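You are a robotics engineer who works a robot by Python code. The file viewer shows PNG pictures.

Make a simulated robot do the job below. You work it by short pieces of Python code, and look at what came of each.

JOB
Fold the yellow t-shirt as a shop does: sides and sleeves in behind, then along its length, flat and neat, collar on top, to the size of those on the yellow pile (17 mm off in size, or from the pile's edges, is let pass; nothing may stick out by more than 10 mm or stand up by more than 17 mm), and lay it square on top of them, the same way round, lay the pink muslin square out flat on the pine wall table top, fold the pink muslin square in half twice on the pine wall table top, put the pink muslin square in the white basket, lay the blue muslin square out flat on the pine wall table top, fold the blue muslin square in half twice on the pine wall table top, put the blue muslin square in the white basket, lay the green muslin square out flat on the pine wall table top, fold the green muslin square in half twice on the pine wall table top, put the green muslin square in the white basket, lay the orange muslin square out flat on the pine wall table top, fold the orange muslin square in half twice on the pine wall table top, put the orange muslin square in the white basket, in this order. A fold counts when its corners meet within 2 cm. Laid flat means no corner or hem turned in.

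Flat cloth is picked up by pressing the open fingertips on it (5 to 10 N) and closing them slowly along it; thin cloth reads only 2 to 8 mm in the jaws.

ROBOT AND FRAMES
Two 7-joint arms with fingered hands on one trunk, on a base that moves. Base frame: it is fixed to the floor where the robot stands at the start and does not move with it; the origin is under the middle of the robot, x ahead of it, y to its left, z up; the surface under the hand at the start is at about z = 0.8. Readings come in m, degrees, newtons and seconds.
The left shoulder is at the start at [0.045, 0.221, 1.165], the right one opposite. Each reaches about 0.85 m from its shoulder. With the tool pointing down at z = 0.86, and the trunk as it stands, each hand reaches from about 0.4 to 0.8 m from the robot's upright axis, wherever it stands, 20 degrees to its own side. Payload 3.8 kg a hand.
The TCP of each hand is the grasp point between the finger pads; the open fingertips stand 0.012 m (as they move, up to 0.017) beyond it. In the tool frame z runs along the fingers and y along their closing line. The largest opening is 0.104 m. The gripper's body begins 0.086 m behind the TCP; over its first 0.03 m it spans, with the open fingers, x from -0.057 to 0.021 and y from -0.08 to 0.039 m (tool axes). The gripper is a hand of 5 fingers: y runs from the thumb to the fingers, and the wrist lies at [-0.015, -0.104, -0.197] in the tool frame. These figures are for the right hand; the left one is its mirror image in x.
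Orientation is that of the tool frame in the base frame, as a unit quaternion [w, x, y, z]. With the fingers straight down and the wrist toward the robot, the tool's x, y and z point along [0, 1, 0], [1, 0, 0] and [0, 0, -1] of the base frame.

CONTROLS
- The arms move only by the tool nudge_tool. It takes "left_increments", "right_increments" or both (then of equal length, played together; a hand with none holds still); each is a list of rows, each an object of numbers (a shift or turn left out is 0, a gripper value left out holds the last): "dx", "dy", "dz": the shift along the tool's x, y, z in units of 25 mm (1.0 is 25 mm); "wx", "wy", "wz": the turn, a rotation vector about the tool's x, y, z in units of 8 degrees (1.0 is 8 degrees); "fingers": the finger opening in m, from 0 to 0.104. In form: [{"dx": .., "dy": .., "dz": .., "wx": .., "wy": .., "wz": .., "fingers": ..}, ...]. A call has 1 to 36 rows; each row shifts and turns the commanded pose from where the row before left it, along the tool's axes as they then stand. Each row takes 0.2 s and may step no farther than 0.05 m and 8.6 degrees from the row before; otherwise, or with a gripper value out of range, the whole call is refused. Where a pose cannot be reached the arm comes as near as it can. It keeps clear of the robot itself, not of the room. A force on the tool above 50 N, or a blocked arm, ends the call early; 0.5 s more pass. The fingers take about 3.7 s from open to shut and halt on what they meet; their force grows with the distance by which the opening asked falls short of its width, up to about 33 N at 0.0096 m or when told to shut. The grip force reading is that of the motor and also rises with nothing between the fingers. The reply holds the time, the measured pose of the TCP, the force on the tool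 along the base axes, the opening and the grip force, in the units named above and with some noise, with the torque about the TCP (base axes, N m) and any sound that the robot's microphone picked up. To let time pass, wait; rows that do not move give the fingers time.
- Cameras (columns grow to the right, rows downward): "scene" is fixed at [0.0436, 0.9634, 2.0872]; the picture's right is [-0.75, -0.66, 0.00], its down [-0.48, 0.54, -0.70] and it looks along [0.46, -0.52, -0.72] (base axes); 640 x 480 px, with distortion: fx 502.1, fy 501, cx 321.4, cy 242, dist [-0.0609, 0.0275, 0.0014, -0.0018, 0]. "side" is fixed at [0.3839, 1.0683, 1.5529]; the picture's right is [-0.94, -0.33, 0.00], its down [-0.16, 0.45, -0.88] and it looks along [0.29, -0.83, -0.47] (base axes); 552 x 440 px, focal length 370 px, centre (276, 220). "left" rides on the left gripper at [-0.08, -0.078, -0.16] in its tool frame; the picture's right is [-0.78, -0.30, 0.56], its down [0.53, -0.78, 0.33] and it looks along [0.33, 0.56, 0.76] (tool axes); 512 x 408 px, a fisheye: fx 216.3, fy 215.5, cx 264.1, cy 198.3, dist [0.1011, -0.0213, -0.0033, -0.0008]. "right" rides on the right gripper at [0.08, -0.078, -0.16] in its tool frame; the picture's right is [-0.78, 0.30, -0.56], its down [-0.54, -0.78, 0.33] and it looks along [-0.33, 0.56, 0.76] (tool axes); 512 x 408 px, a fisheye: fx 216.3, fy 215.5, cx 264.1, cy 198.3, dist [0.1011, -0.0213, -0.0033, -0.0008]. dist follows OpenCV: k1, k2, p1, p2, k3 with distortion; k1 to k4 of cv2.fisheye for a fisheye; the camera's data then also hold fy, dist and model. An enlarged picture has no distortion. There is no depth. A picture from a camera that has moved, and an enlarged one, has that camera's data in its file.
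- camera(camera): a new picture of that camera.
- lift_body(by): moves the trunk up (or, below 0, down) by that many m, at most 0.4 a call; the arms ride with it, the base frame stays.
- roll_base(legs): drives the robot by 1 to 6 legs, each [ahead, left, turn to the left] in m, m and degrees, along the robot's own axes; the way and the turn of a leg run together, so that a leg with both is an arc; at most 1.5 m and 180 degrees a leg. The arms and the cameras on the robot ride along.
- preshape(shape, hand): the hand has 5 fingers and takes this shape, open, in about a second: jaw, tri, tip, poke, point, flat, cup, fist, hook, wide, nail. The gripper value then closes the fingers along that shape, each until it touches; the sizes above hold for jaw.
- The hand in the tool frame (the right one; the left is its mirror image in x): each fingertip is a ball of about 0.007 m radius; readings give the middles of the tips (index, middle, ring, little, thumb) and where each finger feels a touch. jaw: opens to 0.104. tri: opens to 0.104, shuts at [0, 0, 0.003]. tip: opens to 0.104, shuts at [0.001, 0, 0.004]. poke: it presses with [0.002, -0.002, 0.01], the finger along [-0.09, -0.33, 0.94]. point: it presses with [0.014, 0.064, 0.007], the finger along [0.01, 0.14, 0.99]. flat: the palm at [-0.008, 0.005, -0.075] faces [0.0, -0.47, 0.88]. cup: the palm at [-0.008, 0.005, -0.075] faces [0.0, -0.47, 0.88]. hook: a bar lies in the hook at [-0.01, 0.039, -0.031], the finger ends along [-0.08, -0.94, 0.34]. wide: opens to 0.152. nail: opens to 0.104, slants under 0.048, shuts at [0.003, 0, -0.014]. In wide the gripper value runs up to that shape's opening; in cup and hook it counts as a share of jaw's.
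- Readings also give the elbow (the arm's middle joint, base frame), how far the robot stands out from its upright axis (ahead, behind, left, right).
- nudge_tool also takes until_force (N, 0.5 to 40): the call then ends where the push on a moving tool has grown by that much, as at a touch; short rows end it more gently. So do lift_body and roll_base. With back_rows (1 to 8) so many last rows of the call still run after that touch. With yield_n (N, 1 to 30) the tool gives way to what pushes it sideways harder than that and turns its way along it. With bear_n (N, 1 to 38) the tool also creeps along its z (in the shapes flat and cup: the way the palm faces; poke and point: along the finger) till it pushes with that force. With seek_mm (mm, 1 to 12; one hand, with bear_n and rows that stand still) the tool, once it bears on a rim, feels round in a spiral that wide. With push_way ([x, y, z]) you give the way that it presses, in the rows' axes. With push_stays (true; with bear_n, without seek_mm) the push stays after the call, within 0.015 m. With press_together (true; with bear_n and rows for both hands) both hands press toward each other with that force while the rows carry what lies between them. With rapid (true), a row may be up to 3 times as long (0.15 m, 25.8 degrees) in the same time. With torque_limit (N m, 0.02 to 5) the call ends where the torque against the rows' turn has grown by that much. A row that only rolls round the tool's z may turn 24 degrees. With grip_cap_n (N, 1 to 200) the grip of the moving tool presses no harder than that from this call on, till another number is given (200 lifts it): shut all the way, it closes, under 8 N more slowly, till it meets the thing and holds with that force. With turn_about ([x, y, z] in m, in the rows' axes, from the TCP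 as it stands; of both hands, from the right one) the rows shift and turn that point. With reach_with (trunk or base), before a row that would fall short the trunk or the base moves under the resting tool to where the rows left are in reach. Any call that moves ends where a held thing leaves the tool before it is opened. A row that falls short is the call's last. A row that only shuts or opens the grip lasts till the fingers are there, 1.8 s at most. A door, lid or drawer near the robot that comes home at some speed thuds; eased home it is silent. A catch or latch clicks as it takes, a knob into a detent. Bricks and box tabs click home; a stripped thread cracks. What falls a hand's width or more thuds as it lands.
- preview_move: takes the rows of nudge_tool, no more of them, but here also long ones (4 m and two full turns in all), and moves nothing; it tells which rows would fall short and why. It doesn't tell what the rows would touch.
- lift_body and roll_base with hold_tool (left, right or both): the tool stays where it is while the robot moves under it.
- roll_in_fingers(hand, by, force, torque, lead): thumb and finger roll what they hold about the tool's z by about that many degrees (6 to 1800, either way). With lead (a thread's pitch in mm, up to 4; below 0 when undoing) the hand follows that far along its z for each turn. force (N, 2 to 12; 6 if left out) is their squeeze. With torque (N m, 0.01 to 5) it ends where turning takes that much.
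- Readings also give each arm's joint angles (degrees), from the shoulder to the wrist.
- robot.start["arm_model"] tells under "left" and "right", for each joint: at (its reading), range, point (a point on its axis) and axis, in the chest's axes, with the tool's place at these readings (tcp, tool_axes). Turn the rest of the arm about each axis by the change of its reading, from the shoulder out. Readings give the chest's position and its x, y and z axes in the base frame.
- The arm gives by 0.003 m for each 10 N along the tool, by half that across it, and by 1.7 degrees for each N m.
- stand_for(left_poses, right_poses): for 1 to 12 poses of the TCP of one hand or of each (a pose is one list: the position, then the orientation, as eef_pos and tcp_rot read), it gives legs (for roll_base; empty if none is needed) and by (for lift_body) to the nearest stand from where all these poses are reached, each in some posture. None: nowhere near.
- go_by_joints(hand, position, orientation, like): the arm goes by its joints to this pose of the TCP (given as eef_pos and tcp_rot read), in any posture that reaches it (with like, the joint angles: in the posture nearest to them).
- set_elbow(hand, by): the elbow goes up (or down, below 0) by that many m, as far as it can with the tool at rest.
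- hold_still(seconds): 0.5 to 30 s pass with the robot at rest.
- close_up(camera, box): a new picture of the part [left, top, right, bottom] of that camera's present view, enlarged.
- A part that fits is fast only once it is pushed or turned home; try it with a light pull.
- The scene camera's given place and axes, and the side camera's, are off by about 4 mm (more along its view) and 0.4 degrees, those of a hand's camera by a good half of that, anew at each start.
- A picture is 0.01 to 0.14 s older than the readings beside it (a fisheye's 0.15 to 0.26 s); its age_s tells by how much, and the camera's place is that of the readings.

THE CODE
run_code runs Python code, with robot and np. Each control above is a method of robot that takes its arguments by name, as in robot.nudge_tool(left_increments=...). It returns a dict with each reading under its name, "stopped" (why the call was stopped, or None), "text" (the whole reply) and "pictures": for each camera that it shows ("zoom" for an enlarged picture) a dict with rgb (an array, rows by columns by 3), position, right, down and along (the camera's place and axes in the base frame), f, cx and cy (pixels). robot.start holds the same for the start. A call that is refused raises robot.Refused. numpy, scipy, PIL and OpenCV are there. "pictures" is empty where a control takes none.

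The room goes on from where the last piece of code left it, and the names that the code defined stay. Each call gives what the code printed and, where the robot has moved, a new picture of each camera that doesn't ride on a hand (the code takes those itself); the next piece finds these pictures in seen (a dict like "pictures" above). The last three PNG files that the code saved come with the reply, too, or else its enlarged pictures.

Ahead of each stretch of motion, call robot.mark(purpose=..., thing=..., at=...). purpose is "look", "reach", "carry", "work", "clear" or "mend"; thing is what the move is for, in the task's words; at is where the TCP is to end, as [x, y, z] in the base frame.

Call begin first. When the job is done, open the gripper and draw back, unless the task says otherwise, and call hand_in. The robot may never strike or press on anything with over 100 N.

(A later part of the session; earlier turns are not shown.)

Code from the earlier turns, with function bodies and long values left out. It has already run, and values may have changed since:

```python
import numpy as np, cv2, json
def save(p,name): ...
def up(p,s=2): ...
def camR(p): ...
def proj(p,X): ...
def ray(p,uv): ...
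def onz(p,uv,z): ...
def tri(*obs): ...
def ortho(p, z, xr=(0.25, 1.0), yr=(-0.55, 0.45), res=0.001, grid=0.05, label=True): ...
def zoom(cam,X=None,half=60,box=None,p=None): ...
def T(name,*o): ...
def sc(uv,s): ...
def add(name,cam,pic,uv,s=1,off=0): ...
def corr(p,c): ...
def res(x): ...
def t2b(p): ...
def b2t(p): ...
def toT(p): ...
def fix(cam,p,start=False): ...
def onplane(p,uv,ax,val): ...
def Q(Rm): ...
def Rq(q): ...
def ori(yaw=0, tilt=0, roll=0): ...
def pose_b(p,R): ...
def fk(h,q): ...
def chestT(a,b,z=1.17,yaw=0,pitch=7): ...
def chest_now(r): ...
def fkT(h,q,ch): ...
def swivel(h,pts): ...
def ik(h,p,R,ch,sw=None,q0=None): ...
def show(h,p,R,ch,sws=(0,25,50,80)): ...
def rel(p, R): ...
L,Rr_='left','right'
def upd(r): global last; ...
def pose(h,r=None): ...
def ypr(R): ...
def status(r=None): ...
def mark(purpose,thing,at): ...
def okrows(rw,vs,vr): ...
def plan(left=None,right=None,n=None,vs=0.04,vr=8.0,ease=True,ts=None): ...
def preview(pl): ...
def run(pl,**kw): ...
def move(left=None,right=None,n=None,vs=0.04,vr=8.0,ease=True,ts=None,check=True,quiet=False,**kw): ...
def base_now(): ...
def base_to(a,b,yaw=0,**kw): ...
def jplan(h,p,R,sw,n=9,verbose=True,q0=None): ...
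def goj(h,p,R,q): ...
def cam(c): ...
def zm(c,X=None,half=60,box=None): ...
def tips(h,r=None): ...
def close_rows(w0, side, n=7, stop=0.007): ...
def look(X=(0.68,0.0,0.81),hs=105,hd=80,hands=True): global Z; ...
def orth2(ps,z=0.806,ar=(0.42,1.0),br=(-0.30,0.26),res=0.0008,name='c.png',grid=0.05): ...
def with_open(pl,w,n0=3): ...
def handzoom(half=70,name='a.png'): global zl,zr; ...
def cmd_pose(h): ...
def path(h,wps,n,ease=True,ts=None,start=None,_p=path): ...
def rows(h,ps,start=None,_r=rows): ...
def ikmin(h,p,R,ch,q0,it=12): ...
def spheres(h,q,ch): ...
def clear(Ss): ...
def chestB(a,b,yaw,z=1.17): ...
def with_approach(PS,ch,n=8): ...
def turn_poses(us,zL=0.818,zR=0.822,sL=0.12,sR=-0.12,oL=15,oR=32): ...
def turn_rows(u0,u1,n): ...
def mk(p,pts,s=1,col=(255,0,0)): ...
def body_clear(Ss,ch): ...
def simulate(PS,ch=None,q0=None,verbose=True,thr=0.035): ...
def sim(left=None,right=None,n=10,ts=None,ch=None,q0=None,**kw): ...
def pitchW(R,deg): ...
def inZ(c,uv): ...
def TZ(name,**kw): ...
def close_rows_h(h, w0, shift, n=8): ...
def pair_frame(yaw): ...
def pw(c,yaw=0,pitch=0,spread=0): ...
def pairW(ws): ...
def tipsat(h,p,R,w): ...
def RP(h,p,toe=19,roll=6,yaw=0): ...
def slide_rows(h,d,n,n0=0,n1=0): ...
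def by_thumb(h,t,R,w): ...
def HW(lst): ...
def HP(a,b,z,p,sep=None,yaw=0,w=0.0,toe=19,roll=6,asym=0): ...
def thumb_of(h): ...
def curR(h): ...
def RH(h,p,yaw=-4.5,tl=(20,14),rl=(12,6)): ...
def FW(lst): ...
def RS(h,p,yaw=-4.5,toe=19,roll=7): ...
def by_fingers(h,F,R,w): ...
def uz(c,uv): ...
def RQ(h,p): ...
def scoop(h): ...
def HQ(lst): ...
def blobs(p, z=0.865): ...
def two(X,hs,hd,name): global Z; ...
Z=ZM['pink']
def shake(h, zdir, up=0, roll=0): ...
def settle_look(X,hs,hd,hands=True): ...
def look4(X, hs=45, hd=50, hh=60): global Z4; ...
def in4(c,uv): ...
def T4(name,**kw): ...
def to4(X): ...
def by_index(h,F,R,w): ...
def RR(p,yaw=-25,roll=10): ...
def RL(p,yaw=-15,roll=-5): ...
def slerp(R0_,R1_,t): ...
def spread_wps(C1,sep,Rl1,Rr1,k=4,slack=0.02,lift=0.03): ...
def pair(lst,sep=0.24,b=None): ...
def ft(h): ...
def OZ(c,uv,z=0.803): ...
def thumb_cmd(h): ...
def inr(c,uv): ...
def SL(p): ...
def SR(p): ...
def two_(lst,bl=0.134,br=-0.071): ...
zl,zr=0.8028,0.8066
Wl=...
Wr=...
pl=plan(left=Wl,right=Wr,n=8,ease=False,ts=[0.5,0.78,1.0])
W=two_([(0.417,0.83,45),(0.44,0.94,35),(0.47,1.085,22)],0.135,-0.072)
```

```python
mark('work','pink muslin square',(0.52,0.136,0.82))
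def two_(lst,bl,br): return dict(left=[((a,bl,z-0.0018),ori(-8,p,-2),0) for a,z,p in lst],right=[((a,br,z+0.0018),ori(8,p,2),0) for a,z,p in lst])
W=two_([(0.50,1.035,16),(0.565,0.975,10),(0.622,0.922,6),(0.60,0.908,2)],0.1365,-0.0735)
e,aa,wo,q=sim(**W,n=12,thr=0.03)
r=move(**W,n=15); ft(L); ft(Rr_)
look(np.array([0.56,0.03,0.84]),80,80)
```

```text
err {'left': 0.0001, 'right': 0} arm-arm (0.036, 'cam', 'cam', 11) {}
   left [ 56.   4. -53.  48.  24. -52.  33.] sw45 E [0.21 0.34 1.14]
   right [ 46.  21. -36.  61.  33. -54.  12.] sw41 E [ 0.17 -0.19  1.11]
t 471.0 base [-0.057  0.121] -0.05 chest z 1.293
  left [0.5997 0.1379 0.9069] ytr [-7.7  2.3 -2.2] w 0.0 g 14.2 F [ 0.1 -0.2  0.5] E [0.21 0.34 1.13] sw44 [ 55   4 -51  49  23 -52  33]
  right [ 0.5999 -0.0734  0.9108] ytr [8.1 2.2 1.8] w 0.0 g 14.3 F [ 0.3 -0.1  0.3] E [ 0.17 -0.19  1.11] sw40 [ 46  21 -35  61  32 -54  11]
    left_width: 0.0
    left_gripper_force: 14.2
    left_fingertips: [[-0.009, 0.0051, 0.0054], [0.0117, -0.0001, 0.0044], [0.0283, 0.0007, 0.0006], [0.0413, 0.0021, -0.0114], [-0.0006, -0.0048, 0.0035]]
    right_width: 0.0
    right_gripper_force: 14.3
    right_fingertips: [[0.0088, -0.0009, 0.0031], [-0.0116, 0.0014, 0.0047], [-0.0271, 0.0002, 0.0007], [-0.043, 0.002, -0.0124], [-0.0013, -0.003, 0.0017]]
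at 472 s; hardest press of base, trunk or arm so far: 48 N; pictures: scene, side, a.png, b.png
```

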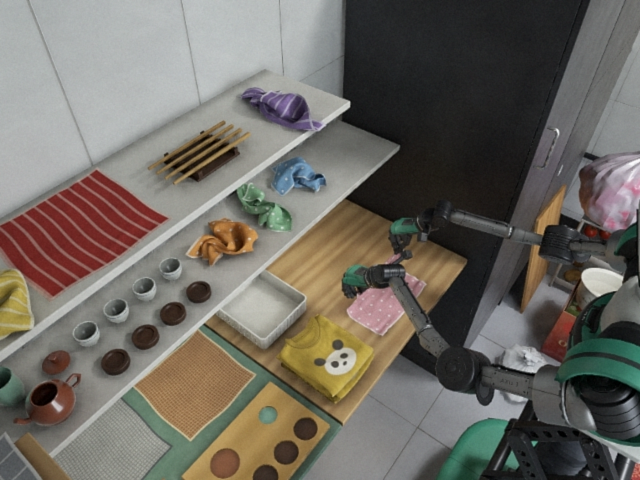

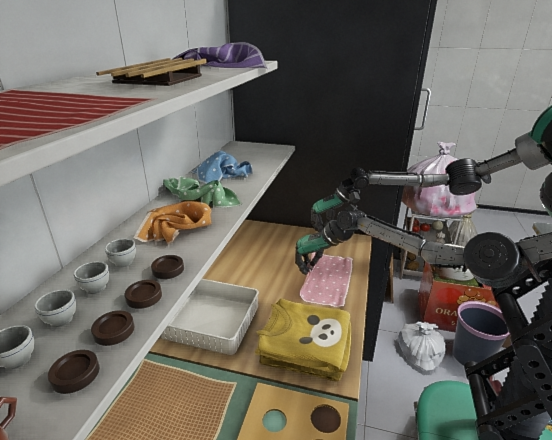

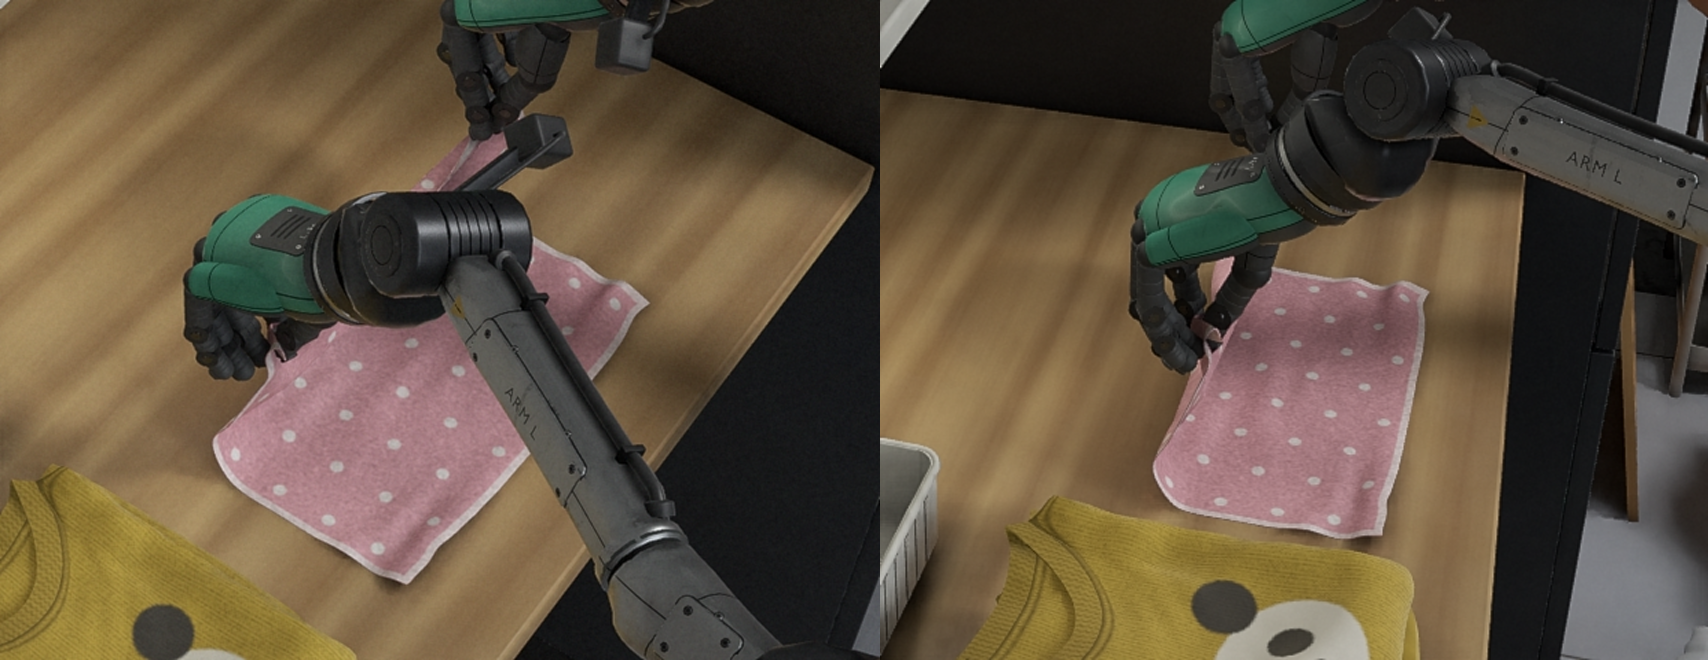

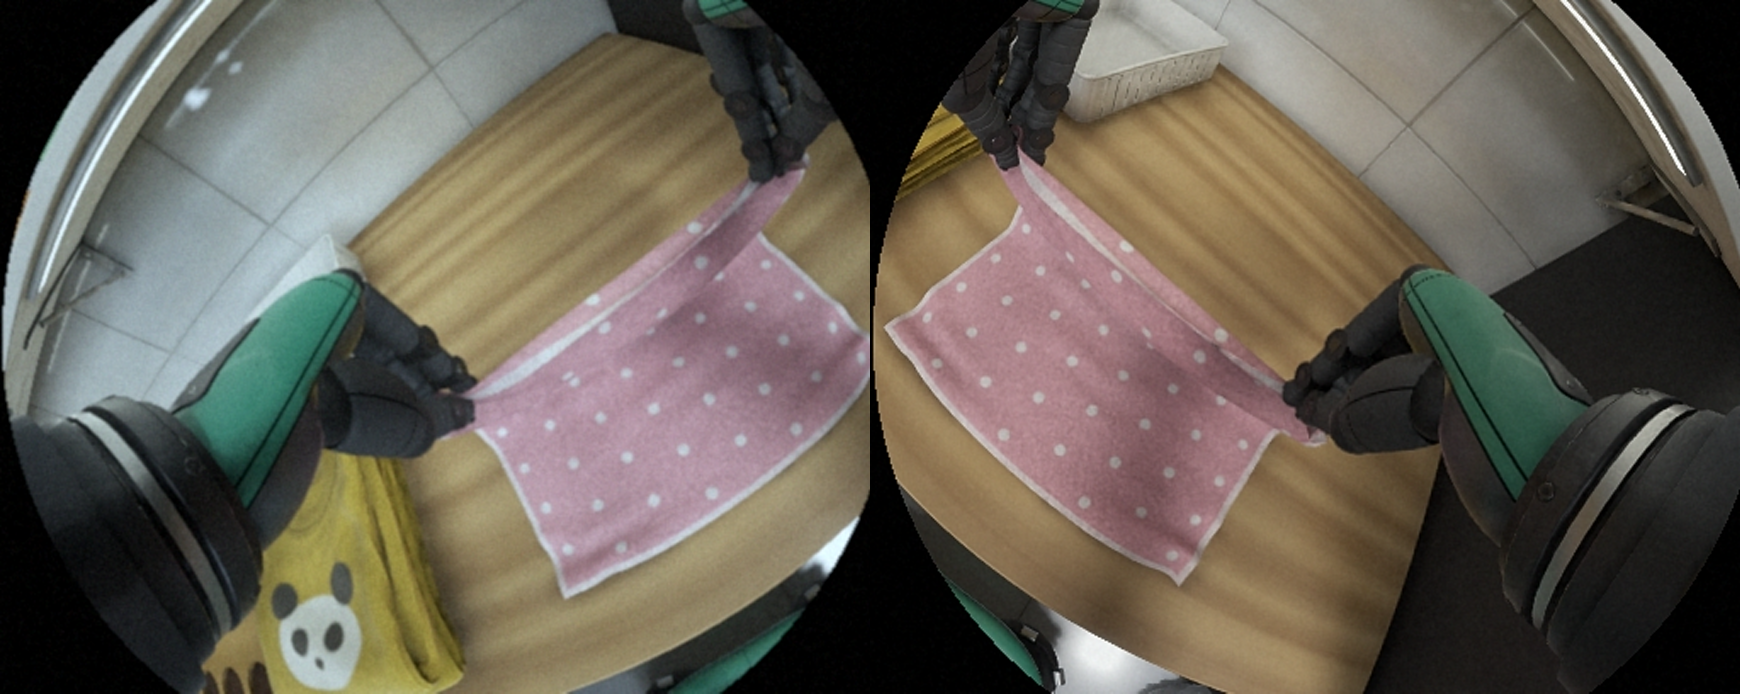

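```python
NL=TZ('NL',scene=(408,585),side=(1381,536),left=(566,599),right=(884,327))
NR=TZ('NR',scene=(650,303),side=(1428,291),right=(1181,586))
z1=zm('side',np.array([0.60,0.15,0.89]),20); z2=zm('scene',np.array([0.60,0.14,0.89]),20); z3=zm('scene',np.array([0.60,-0.07,0.90]),20)
save(np.hstack([cv2.resize(z['rgb'],(600,470),interpolation=cv2.INTER_CUBIC) for z in (z1,z2,z3)]),'a.png')
z1=zm('left',np.array([0.60,-0.05,0.90]),60); z2=zm('right',np.array([0.60,0.11,0.90]),60)
save(np.hstack([cv2.resize(z['rgb'],(800,640),interpolation=cv2.INTER_CUBIC) for z in (z1,z2)]),'b.png')
```

```text
NL [0.4884 0.1705 0.8089] [array([1.5, 0.4]), array([1.7, 0. ]), array([-1.9, -1.7]), array([0. , 0.6])]
NR [ 0.4839 -0.0929  0.8038] [array([ 0.2, -0.8]), array([0.5, 0.5]), array([-0.1, -0.3])]
at 472 s; hardest press of base, trunk or arm so far: 48 N; pictures: a.png, b.png
```

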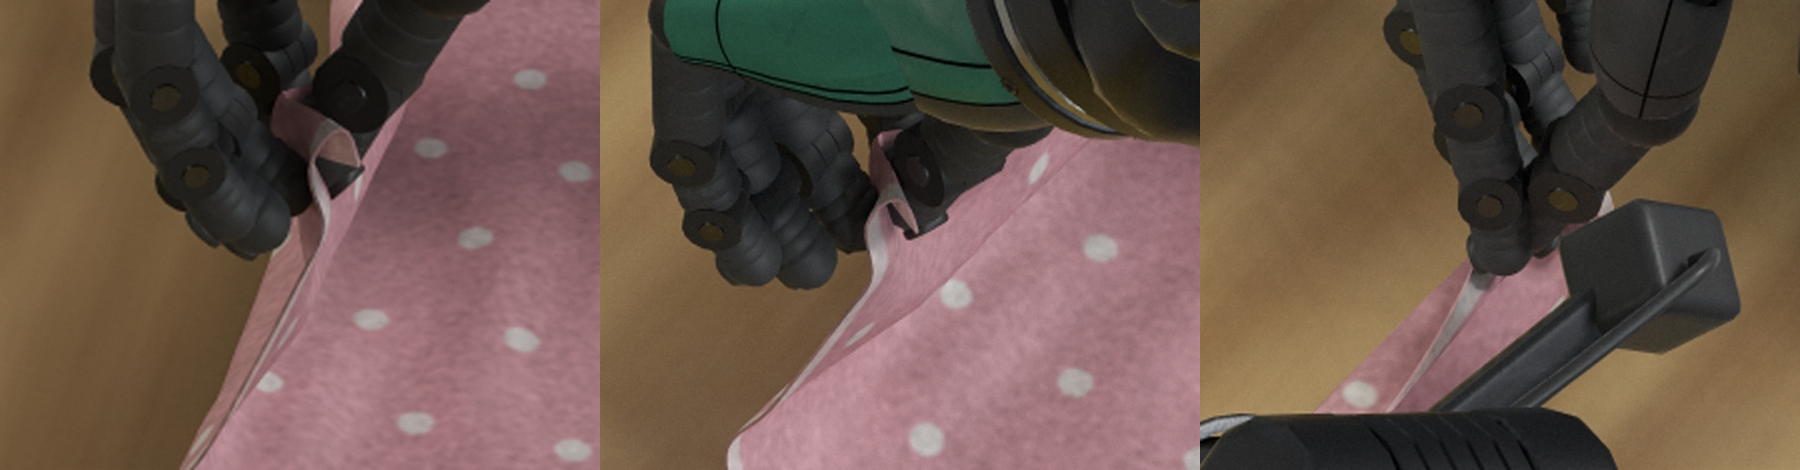

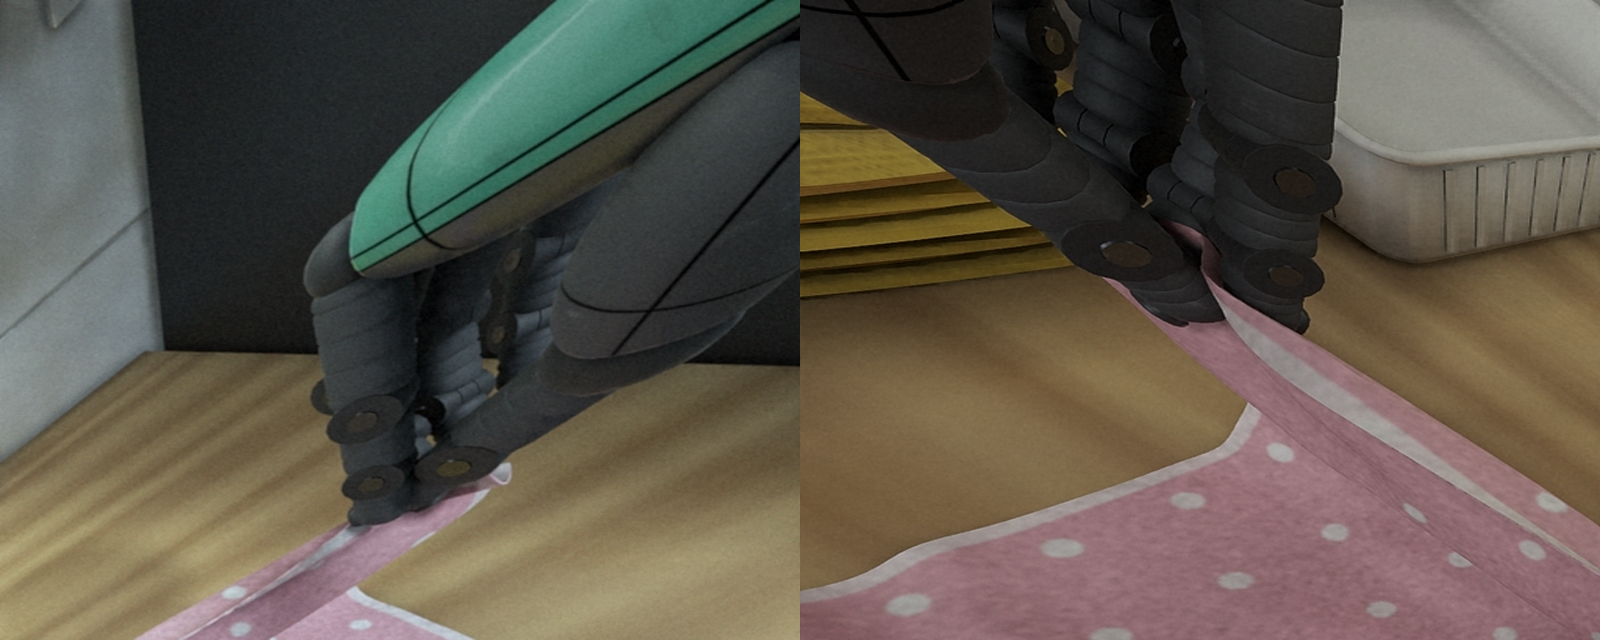

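```python
Wl=[((0.555,0.141,0.878),ori(-8,0,-2),0),((0.521,0.1445,0.840),ori(-8,-2,-2),0),((0.519,0.1445,0.824),ori(-8,-2,-2),0)]
Wr=[((0.553,-0.069,0.882),ori(8,0,2),0),((0.518,-0.0655,0.844),ori(8,-2,2),0),((0.516,-0.0655,0.828),ori(8,-2,2),0)]
r=move(left=Wl,right=Wr,n=10); ft(L); ft(Rr_)
look(np.array([0.54,0.04,0.81]),70,65)
```

```text
t 473.9 base [-0.057  0.121] -0.05 chest z 1.293
  left [0.5197 0.1449 0.8236] ytr [-8.1 -2.1 -1.9] w 0.0 g 14.2 F [ 0.3 -0.4  0.5] E [0.17 0.37 1.08] sw45 [ 43  11 -56  62  19 -54  40]
  right [ 0.516  -0.066   0.8272] ytr [ 8.  -2.2  1.9] w 0.0 g 14.6 F [ 0.4 -0.2  0.2] E [ 0.12 -0.21  1.07] sw44 [ 32  26 -37  74  28 -53  19]
    left_width: 0.0
    left_gripper_force: 14.2
    left_fingertips: [[-0.009, 0.0051, 0.0054], [0.0117, -0.0001, 0.0044], [0.0283, 0.0007, 0.0006], [0.0413, 0.0021, -0.0114], [-0.0006, -0.0048, 0.0035]]
    right_width: 0.0
    right_gripper_force: 14.6
    right_fingertips: [[0.0088, -0.0009, 0.0031], [-0.0116, 0.0014, 0.0047], [-0.0271, 0.0002, 0.0007], [-0.043, 0.002, -0.0124], [-0.0013, -0.003, 0.0017]]
at 475 s; hardest press of base, trunk or arm so far: 48 N; pictures: scene, side, a.png, b.png
```

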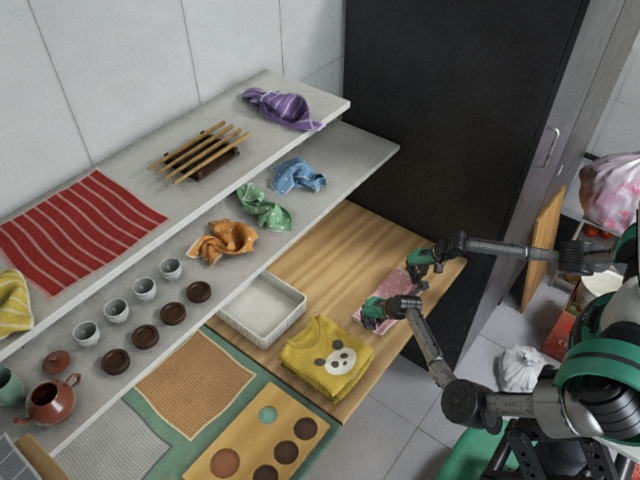

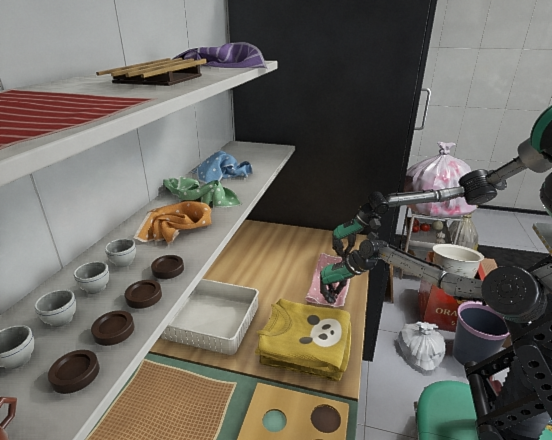

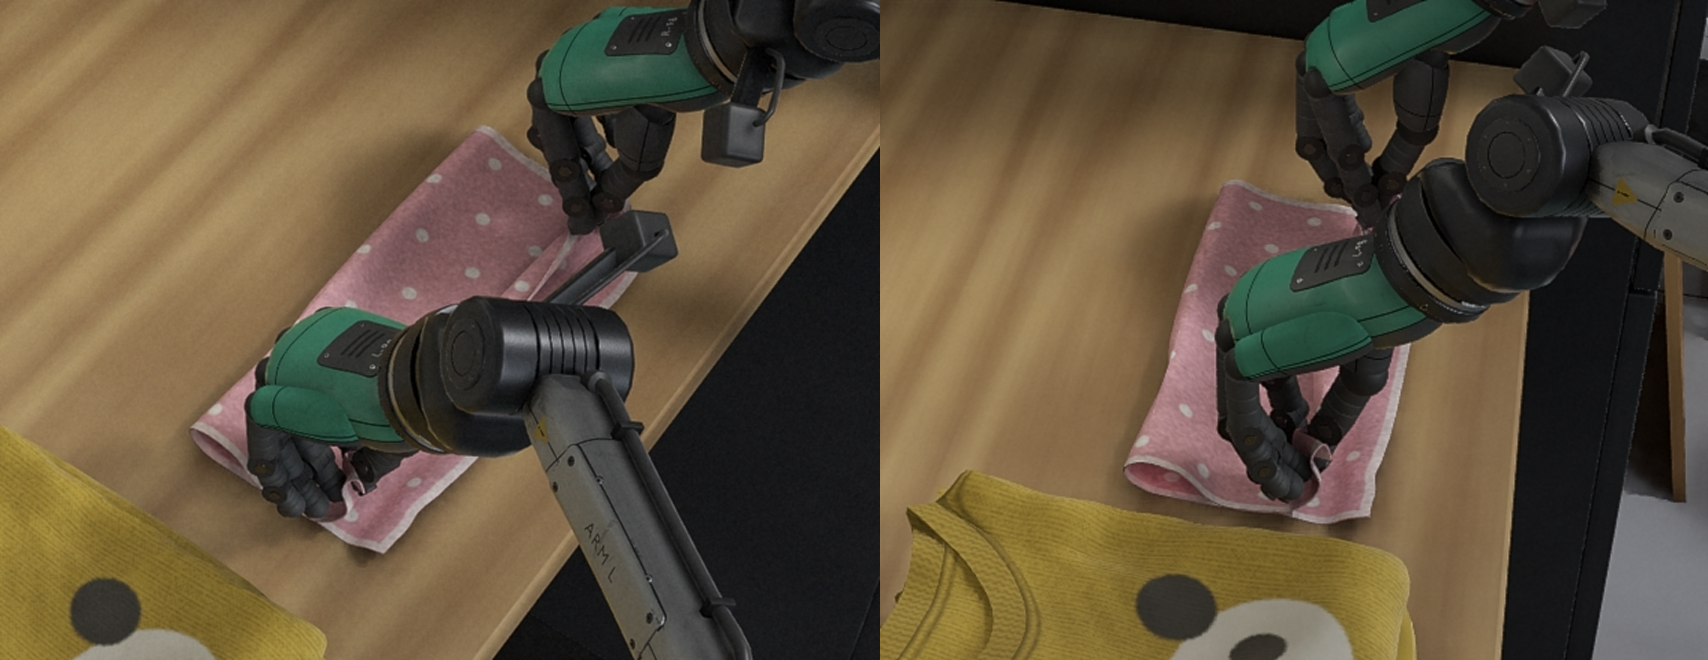

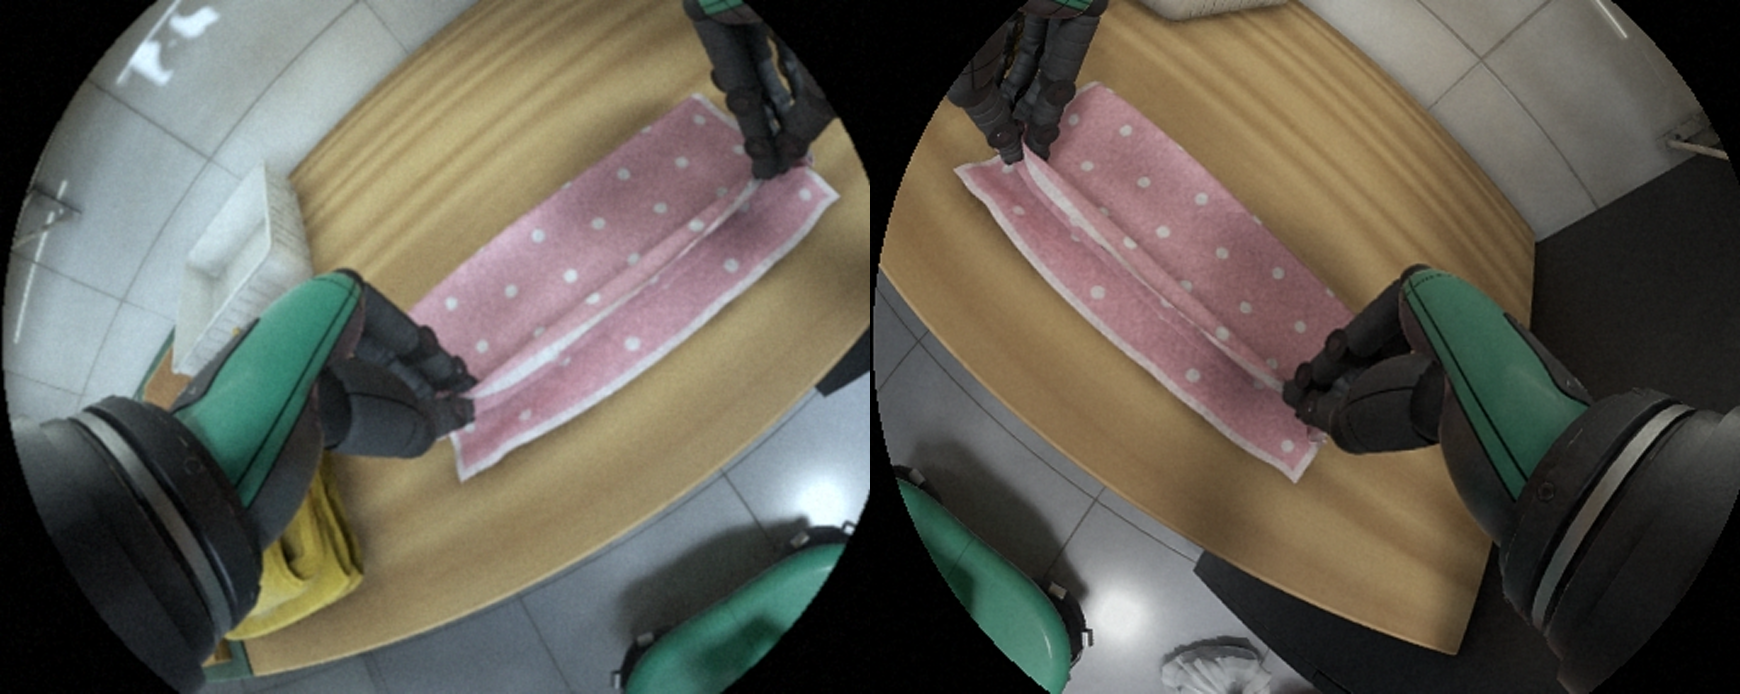

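```python
def fing_cmd(h):
    p,R=cmd_pose(h)[:2]; return p+R@np.array([0,0.007,0.004])
fl,fr=fing_cmd(L),fing_cmd(Rr_)
mark('clear','pink muslin square',(0.50,0.145,0.87))
Wl=[by_fingers(L,fl+[0.002,0,-0.001],ori(-8,-5,-2),0.018),by_fingers(L,fl+[0.003,0,0.002],ori(-8,-8,-2),0.042),((0.505,0.148,0.868),ori(-10,-3,-2),0.044)]
Wr=[by_fingers(Rr_,fr+[0.002,0,-0.001],ori(8,-5,2),0.018),by_fingers(Rr_,fr+[0.003,0,0.002],ori(8,-8,2),0.042),((0.502,-0.07,0.872),ori(10,-3,2),0.044)]
r=move(left=Wl,right=Wr,n=12,ease=False,ts=[0.3,0.68,1.0])
look(np.array([0.54,0.04,0.81]),70,65)
```

```text
t 478.1 base [-0.057  0.121] -0.05 chest z 1.293
  left [0.5049 0.1482 0.8686] ytr [-9.5 -3.3 -1.7] w 0.043 g 0.0 F [ 0.5 -0.3  0.5] E [0.16 0.39 1.09] sw45 [ 43  15 -54  74  22 -63  38]
  right [ 0.5018 -0.0704  0.873 ] ytr [ 9.8 -3.1  2.3] w 0.0416 g 0.0 F [ 0.3 -0.4  0.1] E [ 0.11 -0.24  1.08] sw46 [ 31  31 -35  83  32 -60  18]
at 478 s; hardest press of base, trunk or arm so far: 48 N; pictures: scene, side, a.png, b.png
```

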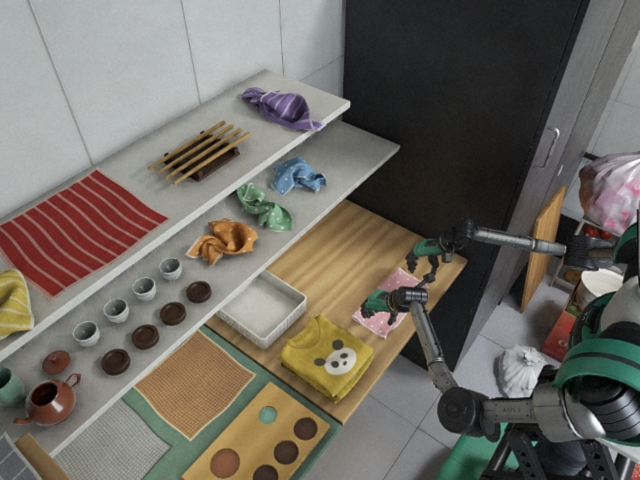

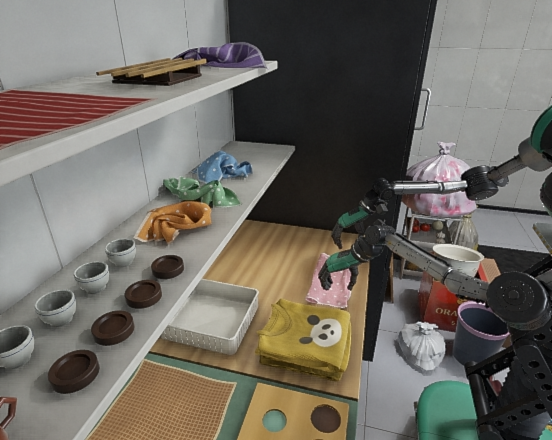

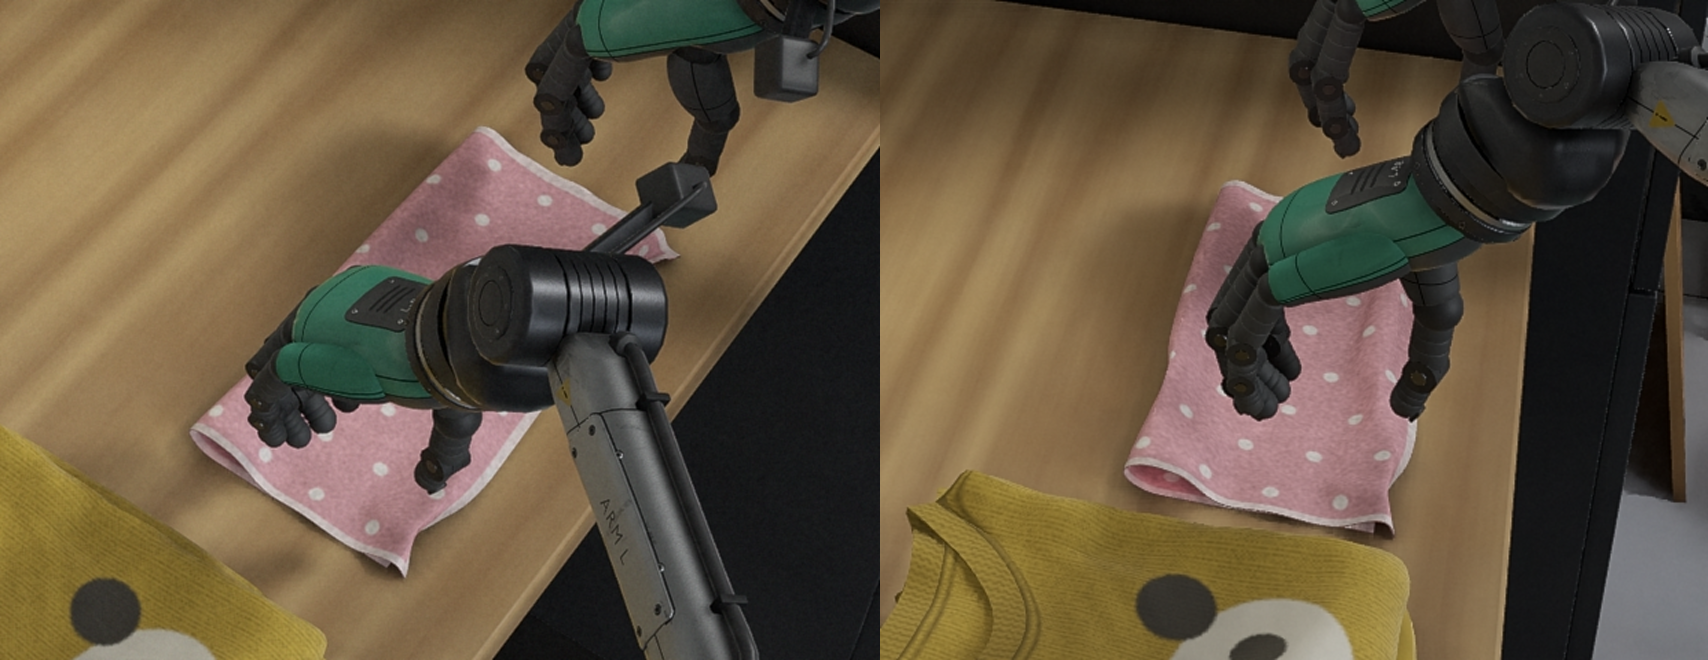

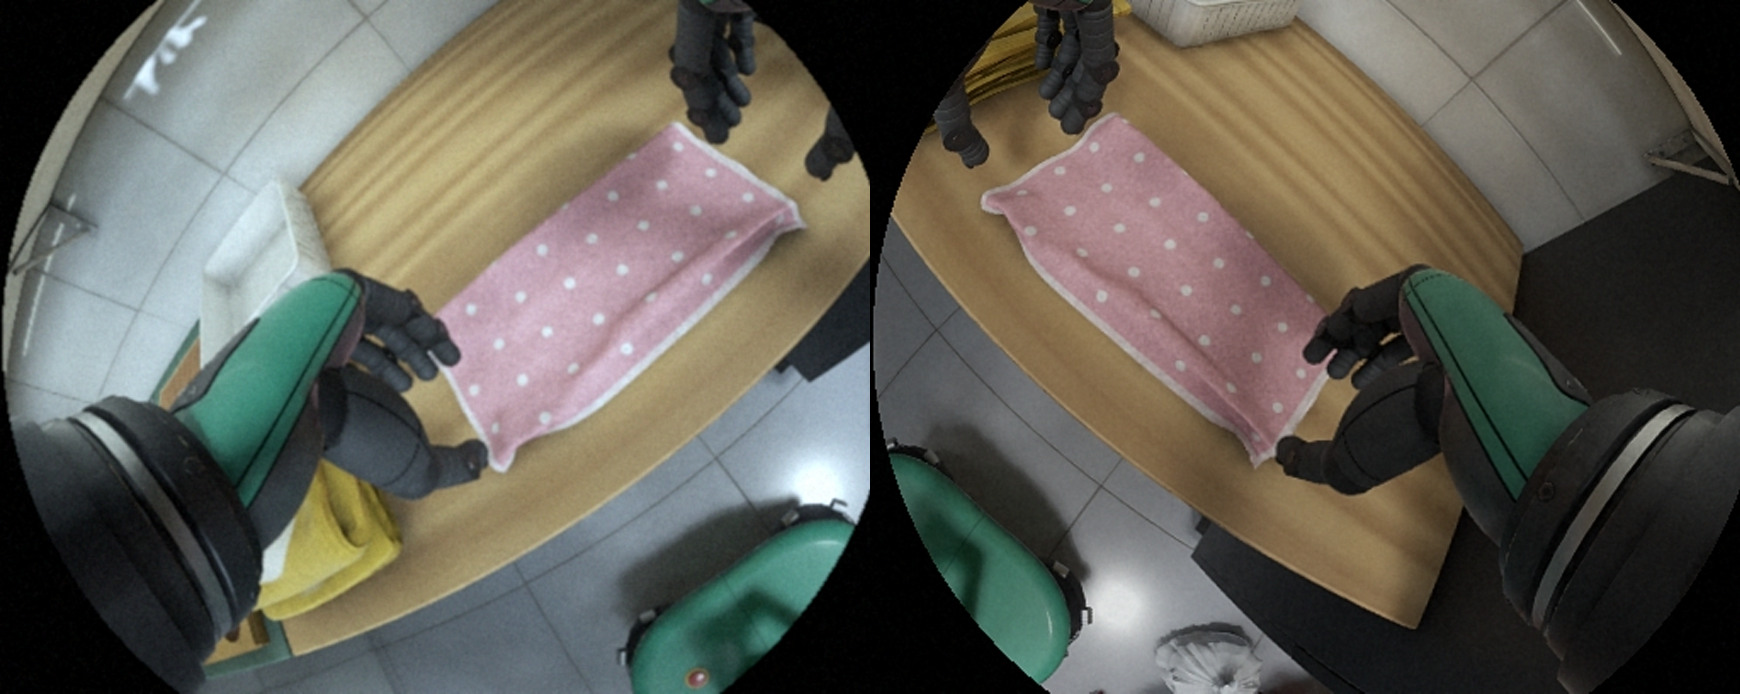

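```python
TL=TZ('top NL',scene=(405,577),side=(1394,537),left=(503,472))
TR=TZ('top NR',scene=(680,257),left=(808,226),right=(1256,469))
FLf=TZ('fold L',scene=(190,431),side=(1124,470),right=(1113,113)); FRf=TZ('fold R',scene=(480,126),side=(1228,181),left=(676,122))
orth2([Z['scene'],Z['left'],Z['right']],0.808,(0.42,0.68),(-0.14,0.22),0.0006,grid=0.05)
zs=[zm('side',TL,14),zm('scene',TL,14),zm('left',TR,30),zm('right',TR,30)]
save(np.hstack([cv2.resize(z['rgb'],(450,350),interpolation=cv2.INTER_CUBIC) for z in zs]),'a.png')
```

```text
top NL [0.4771 0.1701 0.8006] [array([0.7, 0.7]), array([1. , 0.3]), array([-0.5, -0.8])]
top NR [ 0.4668 -0.0851  0.8052] [array([ 2.7, -1.2]), array([-2.9, -0.8]), array([-1.2,  1.4])]
fold L [0.6029 0.1757 0.8181] [array([-1.6,  2. ]), array([ 2.6, -0.7]), array([ 1.1, -0.2])]
fold R [ 0.5987 -0.105   0.7999] [array([ 5. , -1.1]), array([-0.8,  1.9]), array([-1.9, -0.3])]
at 478 s; hardest press of base, trunk or arm so far: 48 N; pictures: c.png, a.png
```

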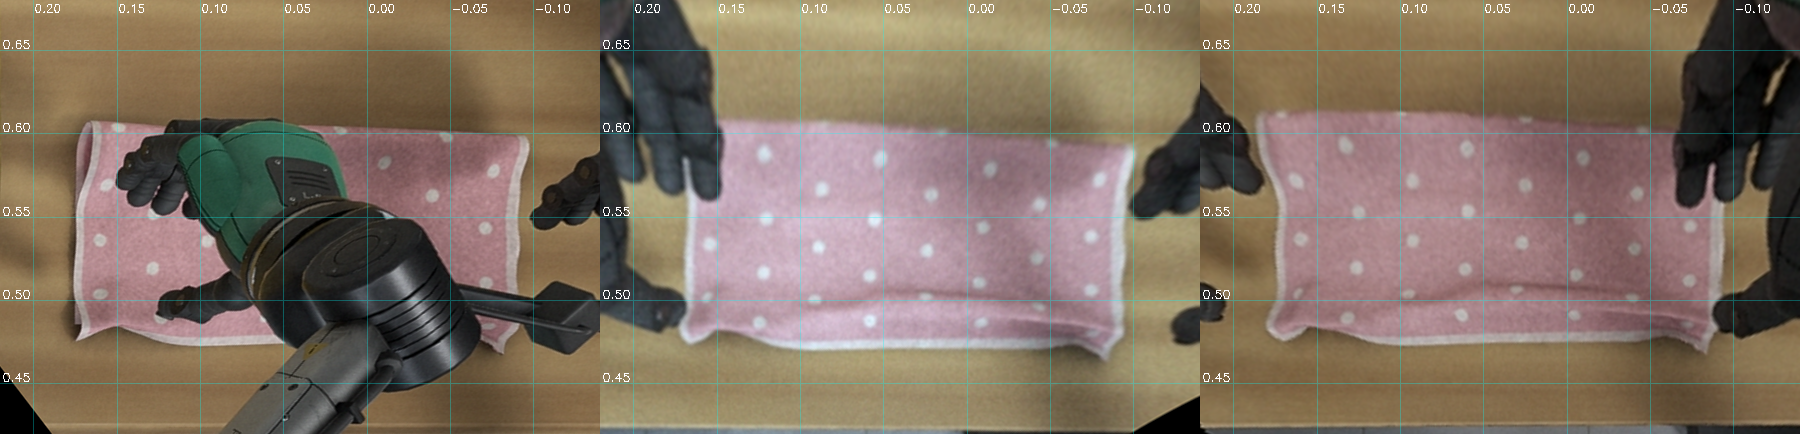

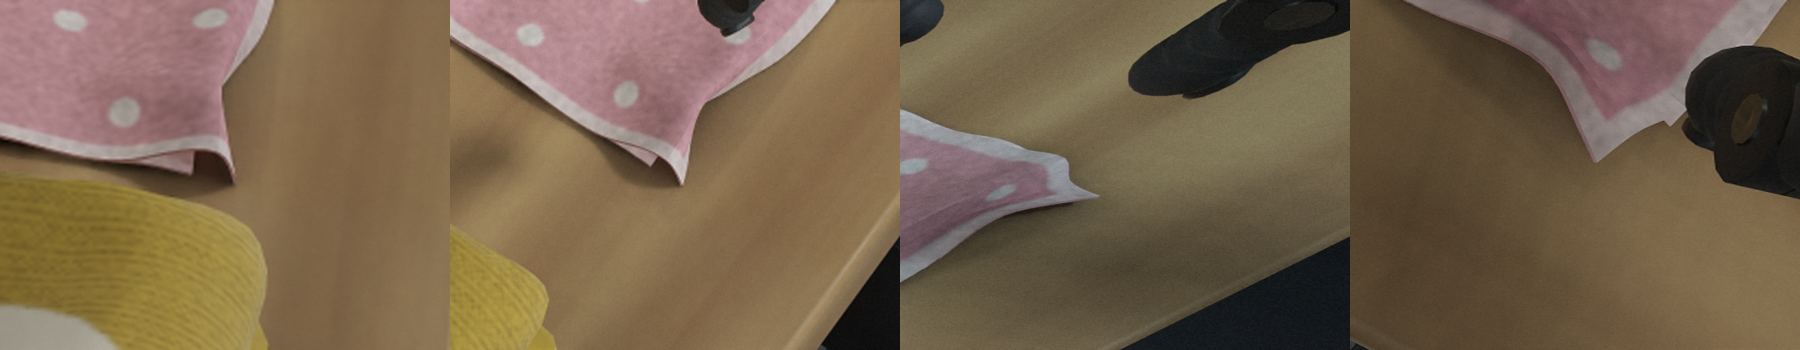

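```python
def tile(p,uv,i,W=450): return (p,sc((uv[0]-i*W,uv[1]),W/p['rgb'].shape[1]))
for nm,uv,z in (('top R',(1596,162),0.805),('bottom R',(1672,125),0.804)):
    p,px=tile(zs[3],uv,3); print(nm,onz(p,px,z).round(4))
T('top L',tile(zs[0],(235,184),0),tile(zs[1],(683,185),1)); T('bot L',tile(zs[0],(192,175),0),tile(zs[1],(651,167),1))
z1=zm('right',TR+[0.01,0,0],22); z2=zm('left',TL+[0.01,0,0],22)
save(np.hstack([cv2.resize(z['rgb'],(800,640),interpolation=cv2.INTER_CUBIC) for z in (z1,z2)]),'a.png')
```

```text
top R [ 0.4742 -0.0812  0.805 ]
bottom R [ 0.4864 -0.0891  0.804 ]
top L [0.4764 0.1728 0.8024] [array([5.1, 4.9]), array([-2.3, -5.3])]
bot L [0.4861 0.1745 0.8044] [array([4.8, 4.5]), array([-2.1, -4.8])]
at 478 s; hardest press of base, trunk or arm so far: 48 N; pictures: a.png
```

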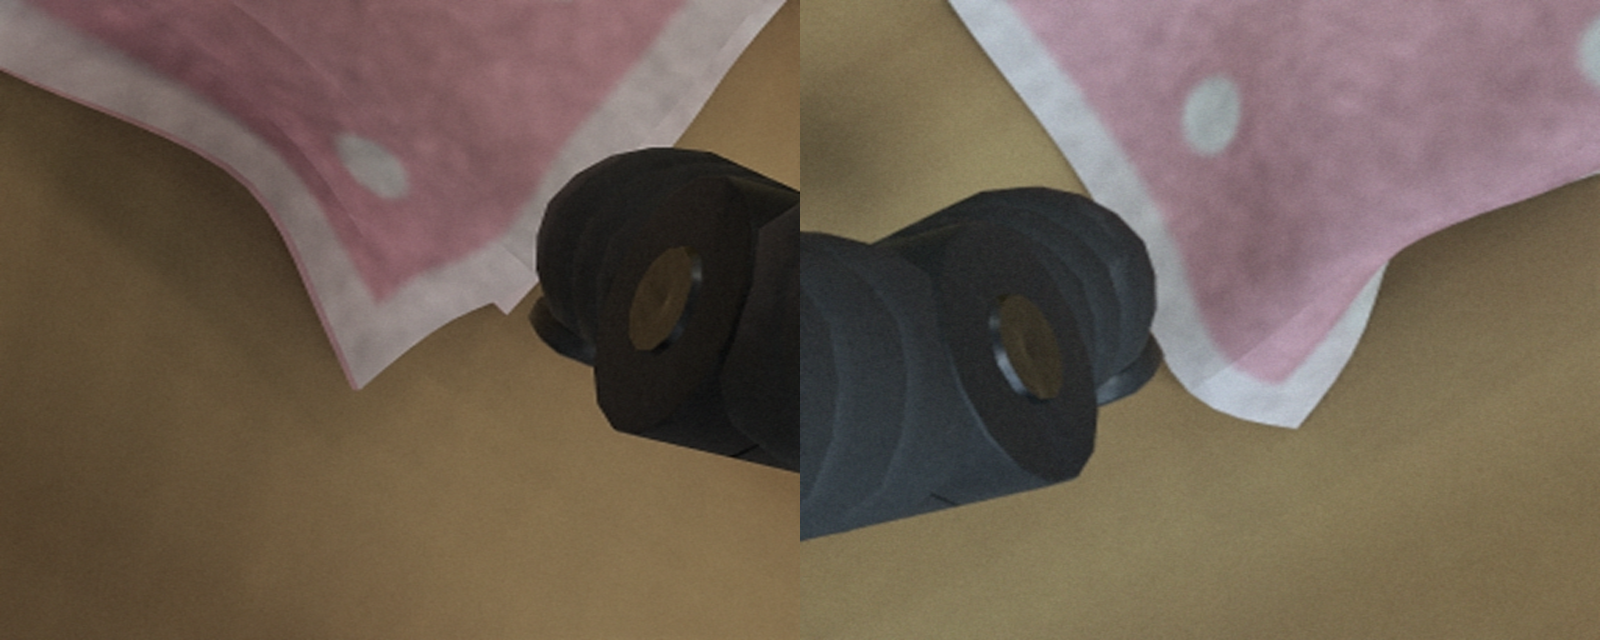

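```python
for ba,cz in ((0.13,1.29),(0.16,1.29),(0.18,1.29)):
    print('=== base',ba,cz); ch=chestB(ba,0.121,0,cz)
    q0={L:np.array([31,24,-65,94,5,-64,65.]),Rr_:np.array([31,31,-35,83,32,-60,18.])}
    e,aa,wo,q=sim(left=[((0.545,0.042,0.815),ori(-90,1,0),0.04)],right=[((0.66,-0.14,1.06),ori(5,35,0),0.04)],n=12,ch=ch,q0=q0,thr=0.03)
    e,aa,wo,q=sim(left=[((0.545,0.08,0.95),ori(-90,1,0),0.0),((0.545,-0.05,0.825),ori(-90,1,0),0.0)],n=10,ch=ch,q0=q,thr=0.03)
    e,aa,wo,q=sim(left=[((0.58,0.05,0.98),ori(-60,20,0),0.0),((0.70,0.20,1.02),ori(-10,50,0),0.0),((0.775,0.32,1.0),ori(0,52,0),0.0)],n=14,ch=ch,q0=q,thr=0.03)
    for pe in (20,35):
        e,aa,wo,q2=sim(left=[((0.83,0.32,0.90),ori(0,40,0),0.0),((0.885,0.32,0.83),ori(0,pe,0),0.0)],n=8,ch=ch,q0=q,thr=0.03)
```

```text
=== base 0.13 1.29
err {'left': 0, 'right': 0} arm-arm (0.106, 'cam', 'cam', 0) {('left', 'table'): (-0.003, 'knuck', 0), ('right', 'fridge'): (-0.007, 'elbow', 0)}
   left [ 59.  21. -87.  80.  81. -42. -40.] sw72 E [0.4  0.42 1.11]
   right [ -0.  50.  -4. 128.  11. -42.  41.] sw55 E [ 0.18 -0.32  1.1 ]
err {'left': 0.0002} arm-arm (0.118, 'palm', 'cam', 6) {('right', 'fridge'): (0.018, 'fore', 0)}
   left [ 61.   5. -88.  68.  78. -42. -35.] sw68 E [0.41 0.34 1.12]
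err {'left': 0.0001} arm-arm (0.106, 'palm', 'cam', 2) {('left', 'shelf'): (0.029, 'knuck', 12), ('right', 'fridge'): (0.018, 'fore', 0)}
   left [ 19.  28. -26.  97. -47. -27.  76.] sw38 E [0.25 0.47 1.03]
err {'left': 0.0039} arm-arm (0.307, 'cam', 'cam', 0) {('left', 'basket'): (0.001, 'knuck', 7), ('right', 'fridge'): (0.018, 'fore', 0)}
   left [ 65.   5. -63.  11.  21.  -8.  42.] sw68 E [0.43 0.34 1.14]
err {'left': 0.0012} arm-arm (0.307, 'cam', 'cam', 0) {('left', 'basket'): (-0.0, 'knuck', 7), ('left', 'pile'): (0.009, 'wrist', 7), ('right', 'fridge'): (0.018, 'fore', 0)}
   left [  58.    4.  -47.   12. -113.  -14.  160.] sw50 E [0.41 0.34 1.12]
=== base 0.16 1.29
err {'left': 0, 'right': 0} arm-arm (0.106, 'cam', 'cam', 0) {('left', 'table'): (-0.003, 'knuck', 0), ('right', 'fridge'): (-0.028, 'elbow', 1)}
   left [ 59.  23. -90.  87.  76. -40. -33.] sw73 E [0.42 0.43 1.11]
   right [ -9.  52.   2. 134.   9. -42.  44.] sw57 E [ 0.18 -0.33  1.1 ]
err {'left': 0.0001} arm-arm (0.118, 'palm', 'cam', 6) {('right', 'fridge'): (0.015, 'fore', 0)}
   left [ 61.   7. -90.  75.  73. -41. -27.] sw69 E [0.44 0.35 1.11]
err {'left': 0.0001} arm-arm (0.106, 'palm', 'cam', 2) {('left', 'shelf'): (0.029, 'knuck', 12), ('right', 'fridge'): (0.015, 'fore', 0)}
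   left [ 16.  35. -30. 104. -48. -33.  82.] sw44 E [0.27 0.5  1.04]
err {'left': 0.0001} arm-arm (0.307, 'cam', 'cam', 0) {('left', 'basket'): (-0.0, 'knuck', 7), ('right', 'fridge'): (0.015, 'fore', 0)}
   left [ 55.  18. -58.  42.   5. -21.  55.] sw59 E [0.42 0.41 1.11]
err {'left': 0.0001} arm-arm (0.307, 'cam', 'cam', 0) {('left', 'basket'): (-0.001, 'knuck', 7), ('left', 'pile'): (0.009, 'wrist', 7), ('right', 'fridge'): (0.015, 'fore', 0)}
   left [ 41.  11. -29.  42. -65. -11.  94.] sw30 E [0.39 0.38 1.06]
=== base 0.18 1.29
err {'left': 0, 'right': 0} arm-arm (0.106, 'cam', 'cam', 0) {('left', 'table'): (-0.003, 'knuck', 0), ('right', 'fridge'): (-0.041, 'elbow', 1)}
   left [ 59.  25. -91.  91.  72. -39. -28.] sw73 E [0.44 0.44 1.11]
   right [-16.  52.   6. 138.   8. -41.  45.] sw59 E [ 0.18 -0.33  1.11]
err {'left': 0.0001} arm-arm (0.118, 'palm', 'cam', 6) {('right', 'fridge'): (0.014, 'fore', 0)}
   left [ 60.   9. -92.  80.  69. -41. -22.] sw69 E [0.46 0.36 1.11]
err {'left': 0.0001} arm-arm (0.106, 'palm', 'cam', 2) {('left', 'shelf'): (0.029, 'knuck', 12), ('right', 'fridge'): (0.014, 'fore', 0)}
   left [ 15.  39. -32. 108. -49. -36.  86.] sw48 E [0.28 0.51 1.05]
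err {'left': 0.0001} arm-arm (0.307, 'cam', 'cam', 0) {('left', 'basket'): (-0.0, 'knuck', 7), ('right', 'fridge'): (0.014, 'fore', 0)}
   left [ 51.  23. -57.  52.   2. -26.  58.] sw60 E [0.43 0.43 1.1 ]
err {'left': 0.0001} arm-arm (0.307, 'cam', 'cam', 0) {('left', 'basket'): (-0.001, 'knuck', 7), ('left', 'pile'): (0.009, 'wrist', 7), ('right', 'fridge'): (0.014, 'fore', 0)}
   left [ 38.  17. -37.  52. -53. -16.  90.] sw39 E [0.39 0.41 1.05]
at 478 s; hardest press of base, trunk or arm so far: 48 N; pictures: none, as the robot has not moved
```

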